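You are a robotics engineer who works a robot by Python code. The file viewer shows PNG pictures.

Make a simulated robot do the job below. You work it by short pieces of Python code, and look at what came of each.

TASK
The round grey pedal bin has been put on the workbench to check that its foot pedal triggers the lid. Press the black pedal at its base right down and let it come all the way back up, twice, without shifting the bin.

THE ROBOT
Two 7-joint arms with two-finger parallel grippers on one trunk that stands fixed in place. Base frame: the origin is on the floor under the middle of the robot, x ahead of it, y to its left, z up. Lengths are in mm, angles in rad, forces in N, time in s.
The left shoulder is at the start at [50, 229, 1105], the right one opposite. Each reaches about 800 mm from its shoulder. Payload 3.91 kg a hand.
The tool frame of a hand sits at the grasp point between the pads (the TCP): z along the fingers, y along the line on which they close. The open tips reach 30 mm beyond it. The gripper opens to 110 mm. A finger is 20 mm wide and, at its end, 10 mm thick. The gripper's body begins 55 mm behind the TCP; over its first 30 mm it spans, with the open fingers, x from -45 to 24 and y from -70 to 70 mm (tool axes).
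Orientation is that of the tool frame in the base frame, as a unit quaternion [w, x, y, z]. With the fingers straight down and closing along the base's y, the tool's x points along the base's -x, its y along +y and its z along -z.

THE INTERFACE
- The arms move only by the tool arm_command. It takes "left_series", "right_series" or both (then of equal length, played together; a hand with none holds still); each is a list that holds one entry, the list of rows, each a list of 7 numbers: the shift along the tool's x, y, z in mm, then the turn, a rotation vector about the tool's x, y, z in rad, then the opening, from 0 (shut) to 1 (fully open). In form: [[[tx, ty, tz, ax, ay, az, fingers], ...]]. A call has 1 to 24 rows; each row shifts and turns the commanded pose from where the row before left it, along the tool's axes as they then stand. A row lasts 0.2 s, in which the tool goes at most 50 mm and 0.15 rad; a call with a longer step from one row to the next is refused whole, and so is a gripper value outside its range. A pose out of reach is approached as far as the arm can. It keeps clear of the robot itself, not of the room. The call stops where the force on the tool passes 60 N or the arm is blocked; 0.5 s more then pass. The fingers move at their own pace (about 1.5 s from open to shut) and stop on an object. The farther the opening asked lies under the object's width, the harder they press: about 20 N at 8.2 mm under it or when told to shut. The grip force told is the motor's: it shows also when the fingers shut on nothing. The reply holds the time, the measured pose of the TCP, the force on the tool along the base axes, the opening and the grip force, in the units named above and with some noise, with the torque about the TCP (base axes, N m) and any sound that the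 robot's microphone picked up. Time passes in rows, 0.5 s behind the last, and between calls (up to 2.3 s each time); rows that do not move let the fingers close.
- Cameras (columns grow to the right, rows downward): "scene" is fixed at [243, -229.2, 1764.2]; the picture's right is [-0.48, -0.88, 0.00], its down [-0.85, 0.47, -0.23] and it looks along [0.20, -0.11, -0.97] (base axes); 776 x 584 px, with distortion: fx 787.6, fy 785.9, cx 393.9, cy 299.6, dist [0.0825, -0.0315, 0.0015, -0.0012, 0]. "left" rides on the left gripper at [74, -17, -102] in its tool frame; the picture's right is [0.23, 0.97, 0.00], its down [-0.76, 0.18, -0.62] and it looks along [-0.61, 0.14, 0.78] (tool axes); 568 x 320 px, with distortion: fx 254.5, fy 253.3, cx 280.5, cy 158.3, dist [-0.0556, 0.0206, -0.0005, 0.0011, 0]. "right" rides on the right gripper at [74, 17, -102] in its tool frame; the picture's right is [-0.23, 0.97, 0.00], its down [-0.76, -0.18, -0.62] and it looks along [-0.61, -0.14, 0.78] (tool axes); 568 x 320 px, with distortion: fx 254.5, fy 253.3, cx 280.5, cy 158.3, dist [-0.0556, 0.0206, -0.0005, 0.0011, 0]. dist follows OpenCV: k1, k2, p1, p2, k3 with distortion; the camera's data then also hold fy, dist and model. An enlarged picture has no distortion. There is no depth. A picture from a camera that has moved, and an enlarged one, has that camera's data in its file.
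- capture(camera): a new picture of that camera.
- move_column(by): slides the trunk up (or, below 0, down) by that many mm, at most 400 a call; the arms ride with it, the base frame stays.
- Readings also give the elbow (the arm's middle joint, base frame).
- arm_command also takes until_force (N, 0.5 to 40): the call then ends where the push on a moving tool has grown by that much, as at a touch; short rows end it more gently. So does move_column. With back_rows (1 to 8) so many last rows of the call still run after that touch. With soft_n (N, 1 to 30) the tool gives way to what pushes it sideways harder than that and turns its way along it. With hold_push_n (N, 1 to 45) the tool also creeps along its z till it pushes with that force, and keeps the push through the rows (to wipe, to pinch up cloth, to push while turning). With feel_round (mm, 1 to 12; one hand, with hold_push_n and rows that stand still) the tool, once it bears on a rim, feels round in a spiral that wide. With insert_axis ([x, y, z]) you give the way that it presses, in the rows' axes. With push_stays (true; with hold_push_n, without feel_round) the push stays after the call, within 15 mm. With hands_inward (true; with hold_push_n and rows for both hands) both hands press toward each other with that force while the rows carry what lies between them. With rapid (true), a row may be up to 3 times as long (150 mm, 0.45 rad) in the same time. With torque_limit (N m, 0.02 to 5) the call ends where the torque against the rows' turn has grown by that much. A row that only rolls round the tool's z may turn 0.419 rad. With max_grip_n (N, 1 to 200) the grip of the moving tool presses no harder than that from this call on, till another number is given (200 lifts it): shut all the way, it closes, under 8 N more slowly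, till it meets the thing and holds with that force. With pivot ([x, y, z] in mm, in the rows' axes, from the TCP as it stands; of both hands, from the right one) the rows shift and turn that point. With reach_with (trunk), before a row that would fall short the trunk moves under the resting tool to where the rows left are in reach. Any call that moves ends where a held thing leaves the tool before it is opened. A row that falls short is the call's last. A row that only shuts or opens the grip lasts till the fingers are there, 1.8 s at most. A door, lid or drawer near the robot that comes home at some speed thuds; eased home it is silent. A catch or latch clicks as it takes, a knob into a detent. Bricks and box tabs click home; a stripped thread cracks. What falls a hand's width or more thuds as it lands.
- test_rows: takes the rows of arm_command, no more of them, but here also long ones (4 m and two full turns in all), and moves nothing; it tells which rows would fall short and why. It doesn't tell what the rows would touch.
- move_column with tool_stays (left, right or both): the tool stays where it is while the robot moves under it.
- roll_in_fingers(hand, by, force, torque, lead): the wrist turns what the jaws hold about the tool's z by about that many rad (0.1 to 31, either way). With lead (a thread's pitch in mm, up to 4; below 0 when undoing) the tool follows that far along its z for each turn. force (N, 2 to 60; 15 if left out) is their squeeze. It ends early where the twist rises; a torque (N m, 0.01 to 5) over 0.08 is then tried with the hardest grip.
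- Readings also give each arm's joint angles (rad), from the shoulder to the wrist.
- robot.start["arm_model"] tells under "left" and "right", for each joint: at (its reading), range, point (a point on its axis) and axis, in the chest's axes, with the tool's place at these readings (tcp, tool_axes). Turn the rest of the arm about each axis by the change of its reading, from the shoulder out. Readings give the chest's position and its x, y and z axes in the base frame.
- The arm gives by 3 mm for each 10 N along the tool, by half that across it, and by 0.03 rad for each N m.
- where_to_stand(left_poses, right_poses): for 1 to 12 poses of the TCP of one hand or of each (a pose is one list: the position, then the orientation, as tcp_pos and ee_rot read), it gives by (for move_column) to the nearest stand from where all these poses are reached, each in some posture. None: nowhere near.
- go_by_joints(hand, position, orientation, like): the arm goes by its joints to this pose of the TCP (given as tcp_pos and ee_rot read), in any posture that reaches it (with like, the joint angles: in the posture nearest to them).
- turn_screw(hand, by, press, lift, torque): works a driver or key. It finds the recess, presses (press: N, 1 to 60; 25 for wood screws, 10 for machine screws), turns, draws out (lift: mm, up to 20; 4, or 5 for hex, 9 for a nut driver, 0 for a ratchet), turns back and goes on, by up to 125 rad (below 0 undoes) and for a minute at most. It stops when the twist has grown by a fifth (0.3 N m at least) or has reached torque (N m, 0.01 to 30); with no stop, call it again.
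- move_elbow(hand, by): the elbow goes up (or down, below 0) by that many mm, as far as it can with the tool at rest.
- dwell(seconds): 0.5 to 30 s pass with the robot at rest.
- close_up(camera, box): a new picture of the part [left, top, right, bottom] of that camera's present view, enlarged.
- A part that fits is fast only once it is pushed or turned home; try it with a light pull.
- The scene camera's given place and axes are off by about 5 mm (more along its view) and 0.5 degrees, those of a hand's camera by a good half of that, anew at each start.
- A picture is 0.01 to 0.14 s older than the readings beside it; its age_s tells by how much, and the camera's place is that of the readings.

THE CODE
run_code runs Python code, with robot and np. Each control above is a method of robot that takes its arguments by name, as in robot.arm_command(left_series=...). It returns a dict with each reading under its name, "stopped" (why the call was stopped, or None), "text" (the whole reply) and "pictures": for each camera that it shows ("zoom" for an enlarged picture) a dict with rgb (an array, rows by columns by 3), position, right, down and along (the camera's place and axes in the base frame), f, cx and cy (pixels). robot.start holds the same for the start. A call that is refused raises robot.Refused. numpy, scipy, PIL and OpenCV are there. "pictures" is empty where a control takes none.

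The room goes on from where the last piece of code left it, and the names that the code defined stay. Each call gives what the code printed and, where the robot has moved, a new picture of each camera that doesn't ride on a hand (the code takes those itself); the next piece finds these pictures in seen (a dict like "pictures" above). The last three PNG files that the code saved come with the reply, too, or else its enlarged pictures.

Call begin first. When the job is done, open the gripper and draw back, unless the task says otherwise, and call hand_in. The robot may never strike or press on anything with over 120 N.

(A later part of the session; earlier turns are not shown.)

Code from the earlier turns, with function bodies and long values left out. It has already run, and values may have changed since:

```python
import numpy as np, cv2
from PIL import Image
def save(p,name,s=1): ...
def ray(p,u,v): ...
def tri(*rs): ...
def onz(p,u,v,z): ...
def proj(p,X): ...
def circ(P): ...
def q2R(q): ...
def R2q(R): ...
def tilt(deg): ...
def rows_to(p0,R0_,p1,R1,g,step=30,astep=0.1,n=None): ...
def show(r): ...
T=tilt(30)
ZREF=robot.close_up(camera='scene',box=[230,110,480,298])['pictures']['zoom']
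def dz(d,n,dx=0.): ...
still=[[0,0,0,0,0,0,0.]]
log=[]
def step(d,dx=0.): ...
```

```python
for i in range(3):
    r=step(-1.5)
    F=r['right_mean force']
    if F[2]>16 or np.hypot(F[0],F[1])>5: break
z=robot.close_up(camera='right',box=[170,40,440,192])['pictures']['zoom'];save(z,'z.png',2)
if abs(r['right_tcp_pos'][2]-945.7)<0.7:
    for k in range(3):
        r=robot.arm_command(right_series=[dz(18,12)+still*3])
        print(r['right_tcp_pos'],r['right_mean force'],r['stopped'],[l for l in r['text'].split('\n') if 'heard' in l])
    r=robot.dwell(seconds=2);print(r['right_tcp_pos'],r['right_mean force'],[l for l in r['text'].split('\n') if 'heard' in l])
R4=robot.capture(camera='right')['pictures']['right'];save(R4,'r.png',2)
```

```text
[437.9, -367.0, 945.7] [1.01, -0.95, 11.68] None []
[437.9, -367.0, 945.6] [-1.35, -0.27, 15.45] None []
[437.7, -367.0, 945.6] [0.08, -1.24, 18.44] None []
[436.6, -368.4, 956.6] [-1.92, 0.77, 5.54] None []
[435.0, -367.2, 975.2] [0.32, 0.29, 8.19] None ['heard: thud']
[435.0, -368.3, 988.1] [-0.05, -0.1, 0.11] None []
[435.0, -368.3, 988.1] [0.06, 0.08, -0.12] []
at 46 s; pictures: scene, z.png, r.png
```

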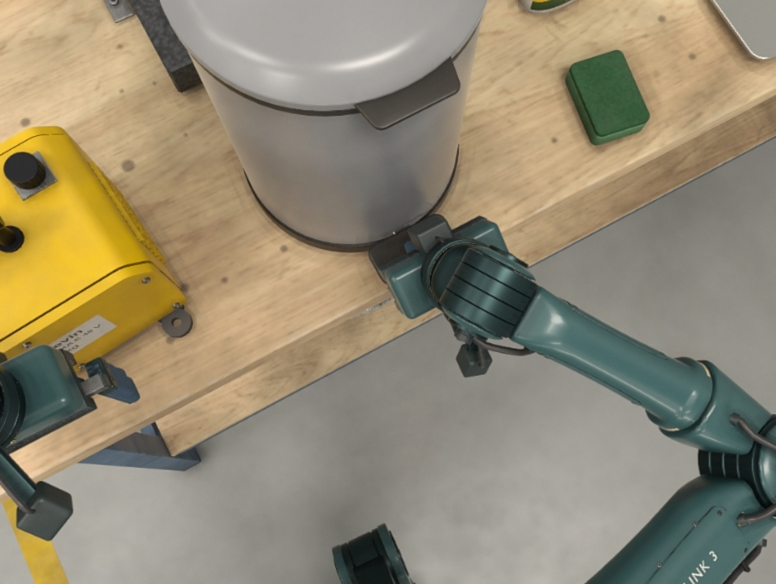

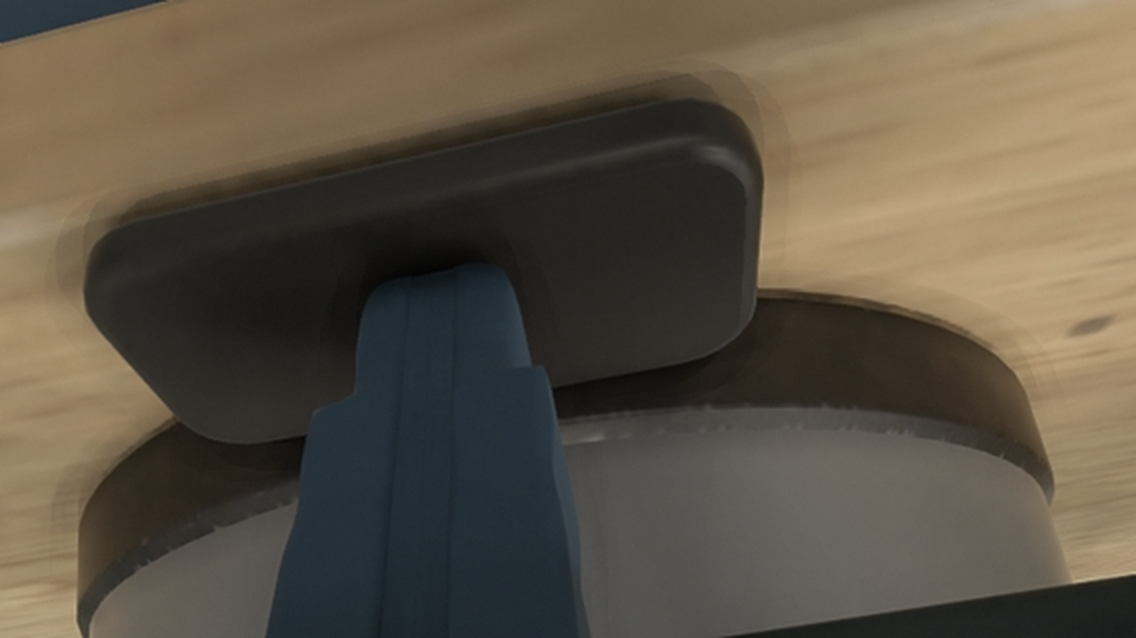

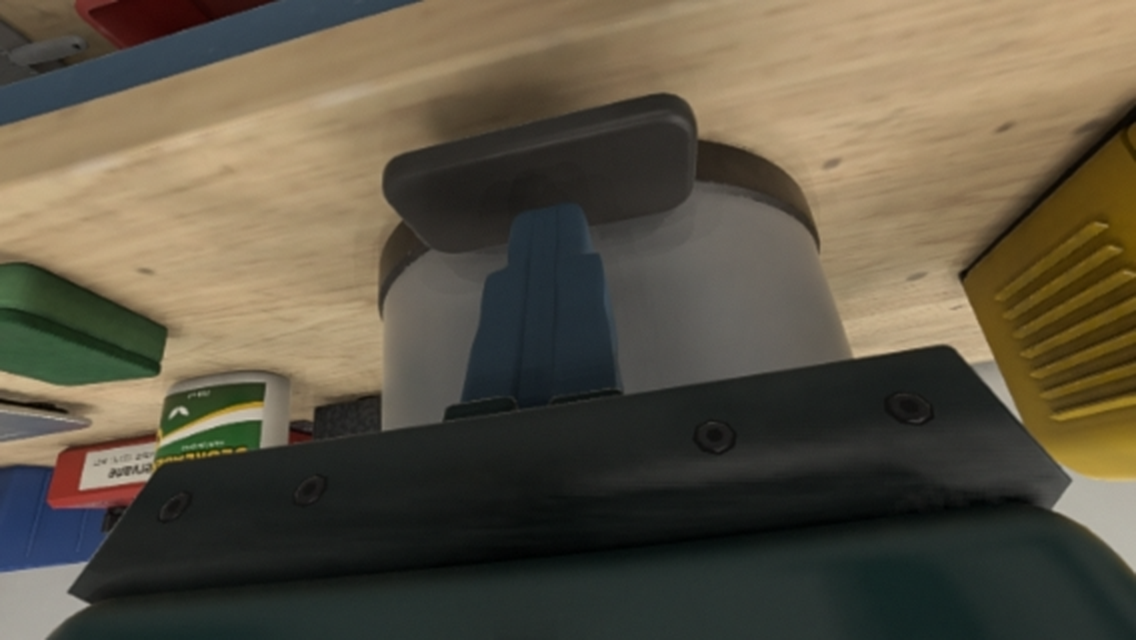

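```python
def mv(d,n,dx=0.):
    r=robot.arm_command(right_series=[dz(d,n,dx)+still*3])
    print(r['right_tcp_pos'],r['right_mean force'],r['stopped'],[l for l in r['text'].split('\n') if 'heard' in l]);return r
r=mv(-10,5,2.5)
for d,n in [(-14,10),(-12,12),(-8,10)]:
    r=mv(d,n);F=r['right_mean force']
    if F[2]>18 or np.hypot(F[0],F[1])>5: break
else:
    for i in range(9):
        r=step(-1.5);F=r['right_mean force']
        if F[2]>16 or np.hypot(F[0],F[1])>5: break
z=robot.close_up(camera='right',box=[170,40,440,192])['pictures']['zoom'];save(z,'z.png',2)
```

```text
[439.3, -367.4, 977.0] [0.23, -0.13, 0.05] None []
[437.9, -369.1, 972.2] [-0.19, -0.39, 13.65] None []
[436.6, -368.3, 957.9] [-0.82, -0.94, 10.91] None []
[439.7, -368.7, 949.4] [0.12, -3.01, 7.22] None ['heard: click']
[438.8, -367.3, 946.5] [2.0, -1.56, 6.4] None []
[439.1, -368.7, 946.5] [1.17, -1.56, 9.06] None []
[439.1, -368.7, 946.4] [-1.11, -0.94, 11.56] None []
[439.0, -368.7, 946.4] [0.17, -1.58, 12.87] None []
[438.9, -368.6, 946.4] [-0.01, -1.68, 16.08] None []
at 61 s; pictures: scene, z.png
```

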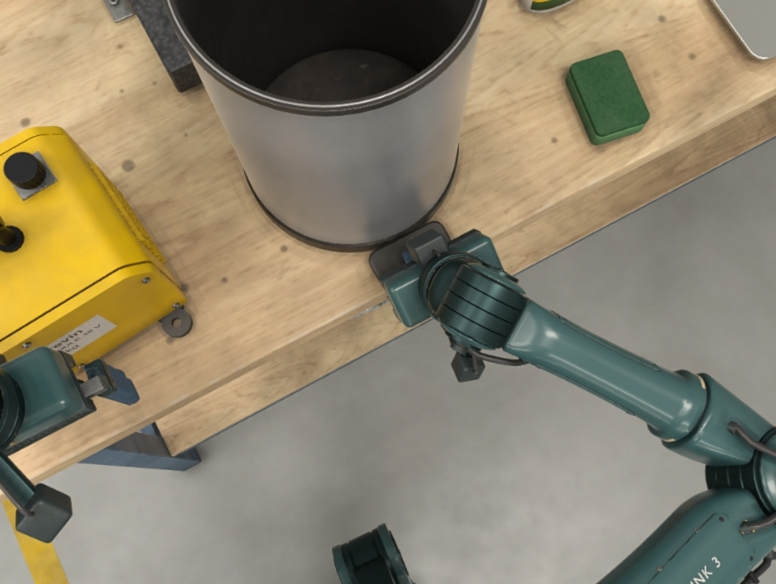

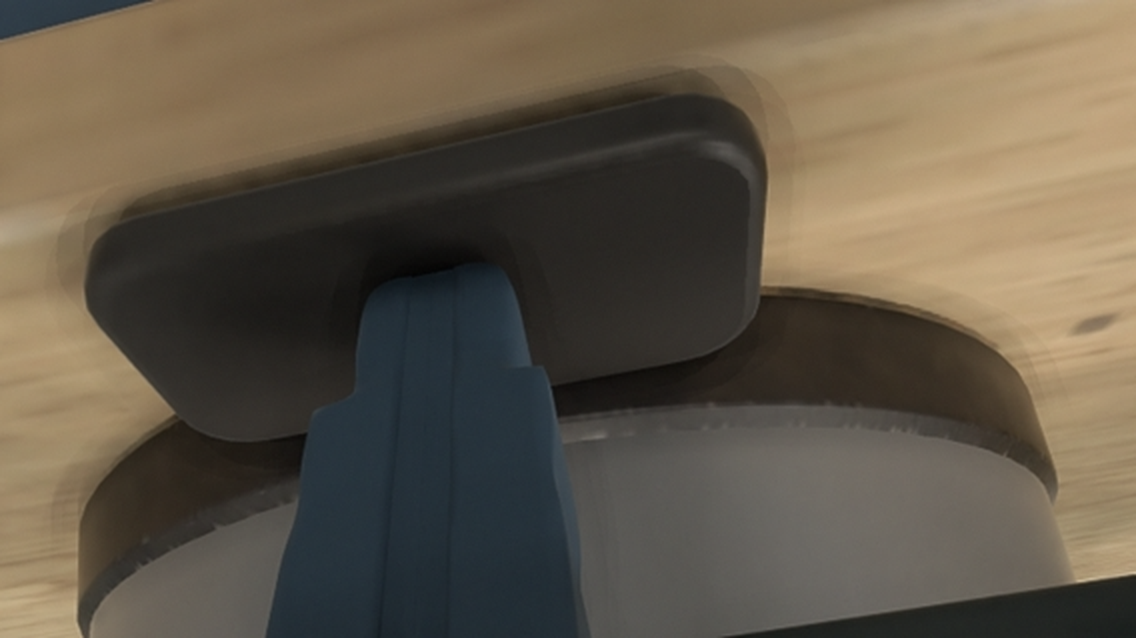

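```python
r=mv(12,12);r=mv(10,16)
for k in range(4): r=mv(3,15)
r=mv(8,12);r=mv(18,8)
r=robot.dwell(seconds=1.5);print(r['right_tcp_pos'],r['right_mean force'])
save(robot.capture(camera='right')['pictures']['right'],'r.png',2)
```

```text
[438.8, -367.8, 950.8] [-0.45, -0.38, 3.41] None []
[438.0, -368.4, 963.0] [-3.24, -1.66, 8.07] None []
[437.2, -367.3, 967.2] [0.15, -0.7, 9.46] None []
[437.5, -367.4, 969.2] [0.07, -0.4, 9.52] None []
[438.5, -368.2, 974.1] [0.09, -0.45, 10.01] None []
[437.3, -367.8, 975.5] [0.88, 1.32, 6.88] None ['heard: thud']
[436.8, -368.5, 979.5] [0.56, -0.26, -0.09] None []
[436.8, -368.9, 996.7] [-0.23, 0.06, -0.08] None []
[436.7, -369.0, 996.6] [0.01, -0.05, 0.16]
at 90 s; pictures: scene, r.png
```

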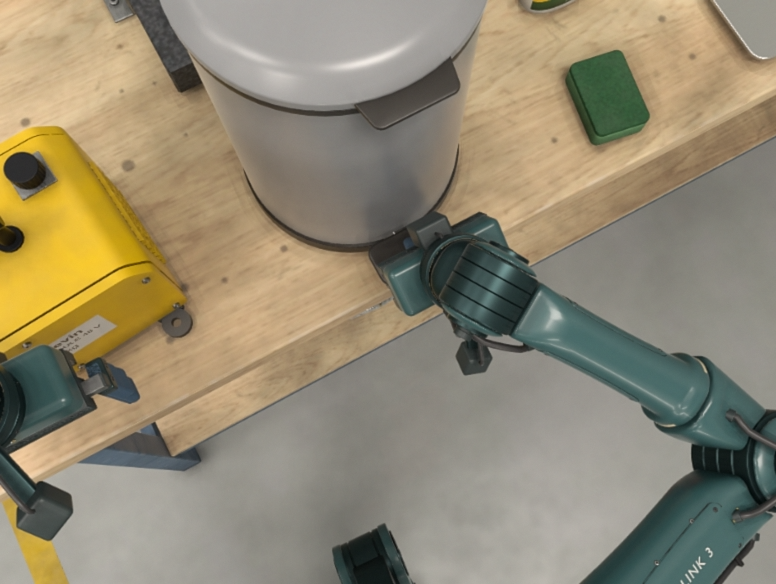

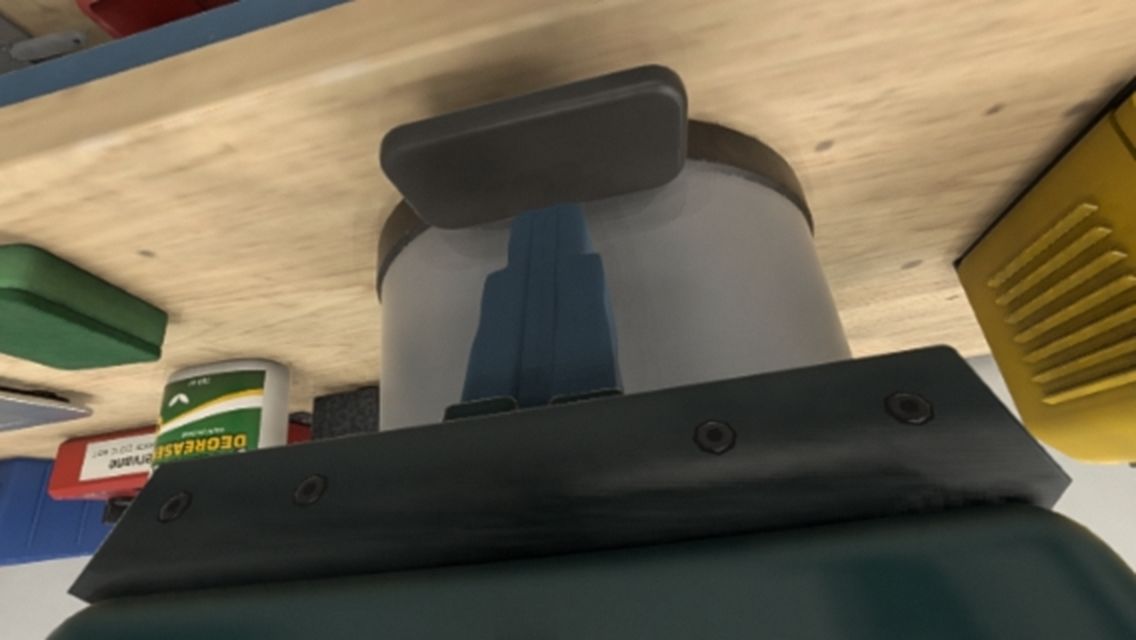

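```python
P=np.array(r['right_tcp_pos'])
rows=rows_to(P,T,[345,-400,1090],T,0.0,step=20)
print(robot.test_rows(right_series=[rows])['text'])
r=robot.arm_command(right_series=[rows])
r=robot.arm_command(right_series=[[[0,0,0,0,0,0,1.0]]]);show(r)
ZE=robot.close_up(camera='scene',box=[230,110,480,298])['pictures']['zoom']
a=ZREF['rgb'];b=ZE['rgb']
d=np.clip(np.abs(a.astype(int)-b.astype(int))*4,0,255).astype(np.uint8)
Image.fromarray(np.hstack([a,b,d])).save('cmp.png')
ga=cv2.cvtColor(a,cv2.COLOR_RGB2GRAY).astype(np.float32);gb=cv2.cvtColor(b,cv2.COLOR_RGB2GRAY).astype(np.float32)
for nm,s in [('pedal',np.s_[300:560,410:680]),('base',np.s_[170:450,30:400]),('tab',np.s_[0:90,380:620])]:
    print(nm,cv2.phaseCorrelate(ga[s].copy(),gb[s].copy()))
```

```text
every row is in reach
None {'clock': 93.7, 'right_tcp_pos': [342.6, -398.8, 1090.7], 'right_ee_rot': [0.259, 0.001, 0.966, 0.001], 'right_ft_force': [0.4, 0.9, 0.5], 'right_mean force': [0.0, 0.09, 0.05], 'right_moment': [-0.02, 0.02, 0.01], 'right_gripper_width': 110.0, 'right_finger_force': 0.0, 'right_joint angles': [0.155, 1.342, 0.607, 2.243, -1.599, 1.88, -2.581], 'right_elbow': [76.1, -534.8, 1051.5], "right joints allow a turn about the tool's z of": [5.585, -0.349]}
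pedal ((-0.2088606319267967, 0.10408424057726506), 0.9877332199159473)
base ((0.4106309237378696, 0.03103314690622483), 0.9734780471236617)
tab ((-0.1419968944254606, 0.24292464098803634), 0.9616945422137225)
at 94 s; pictures: scene
```

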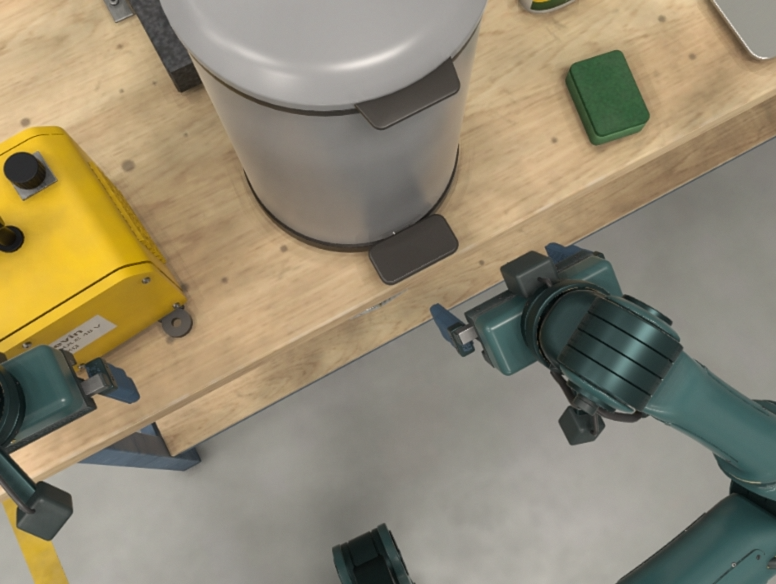

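Request:
hand_in()

```text
Handed in.
```

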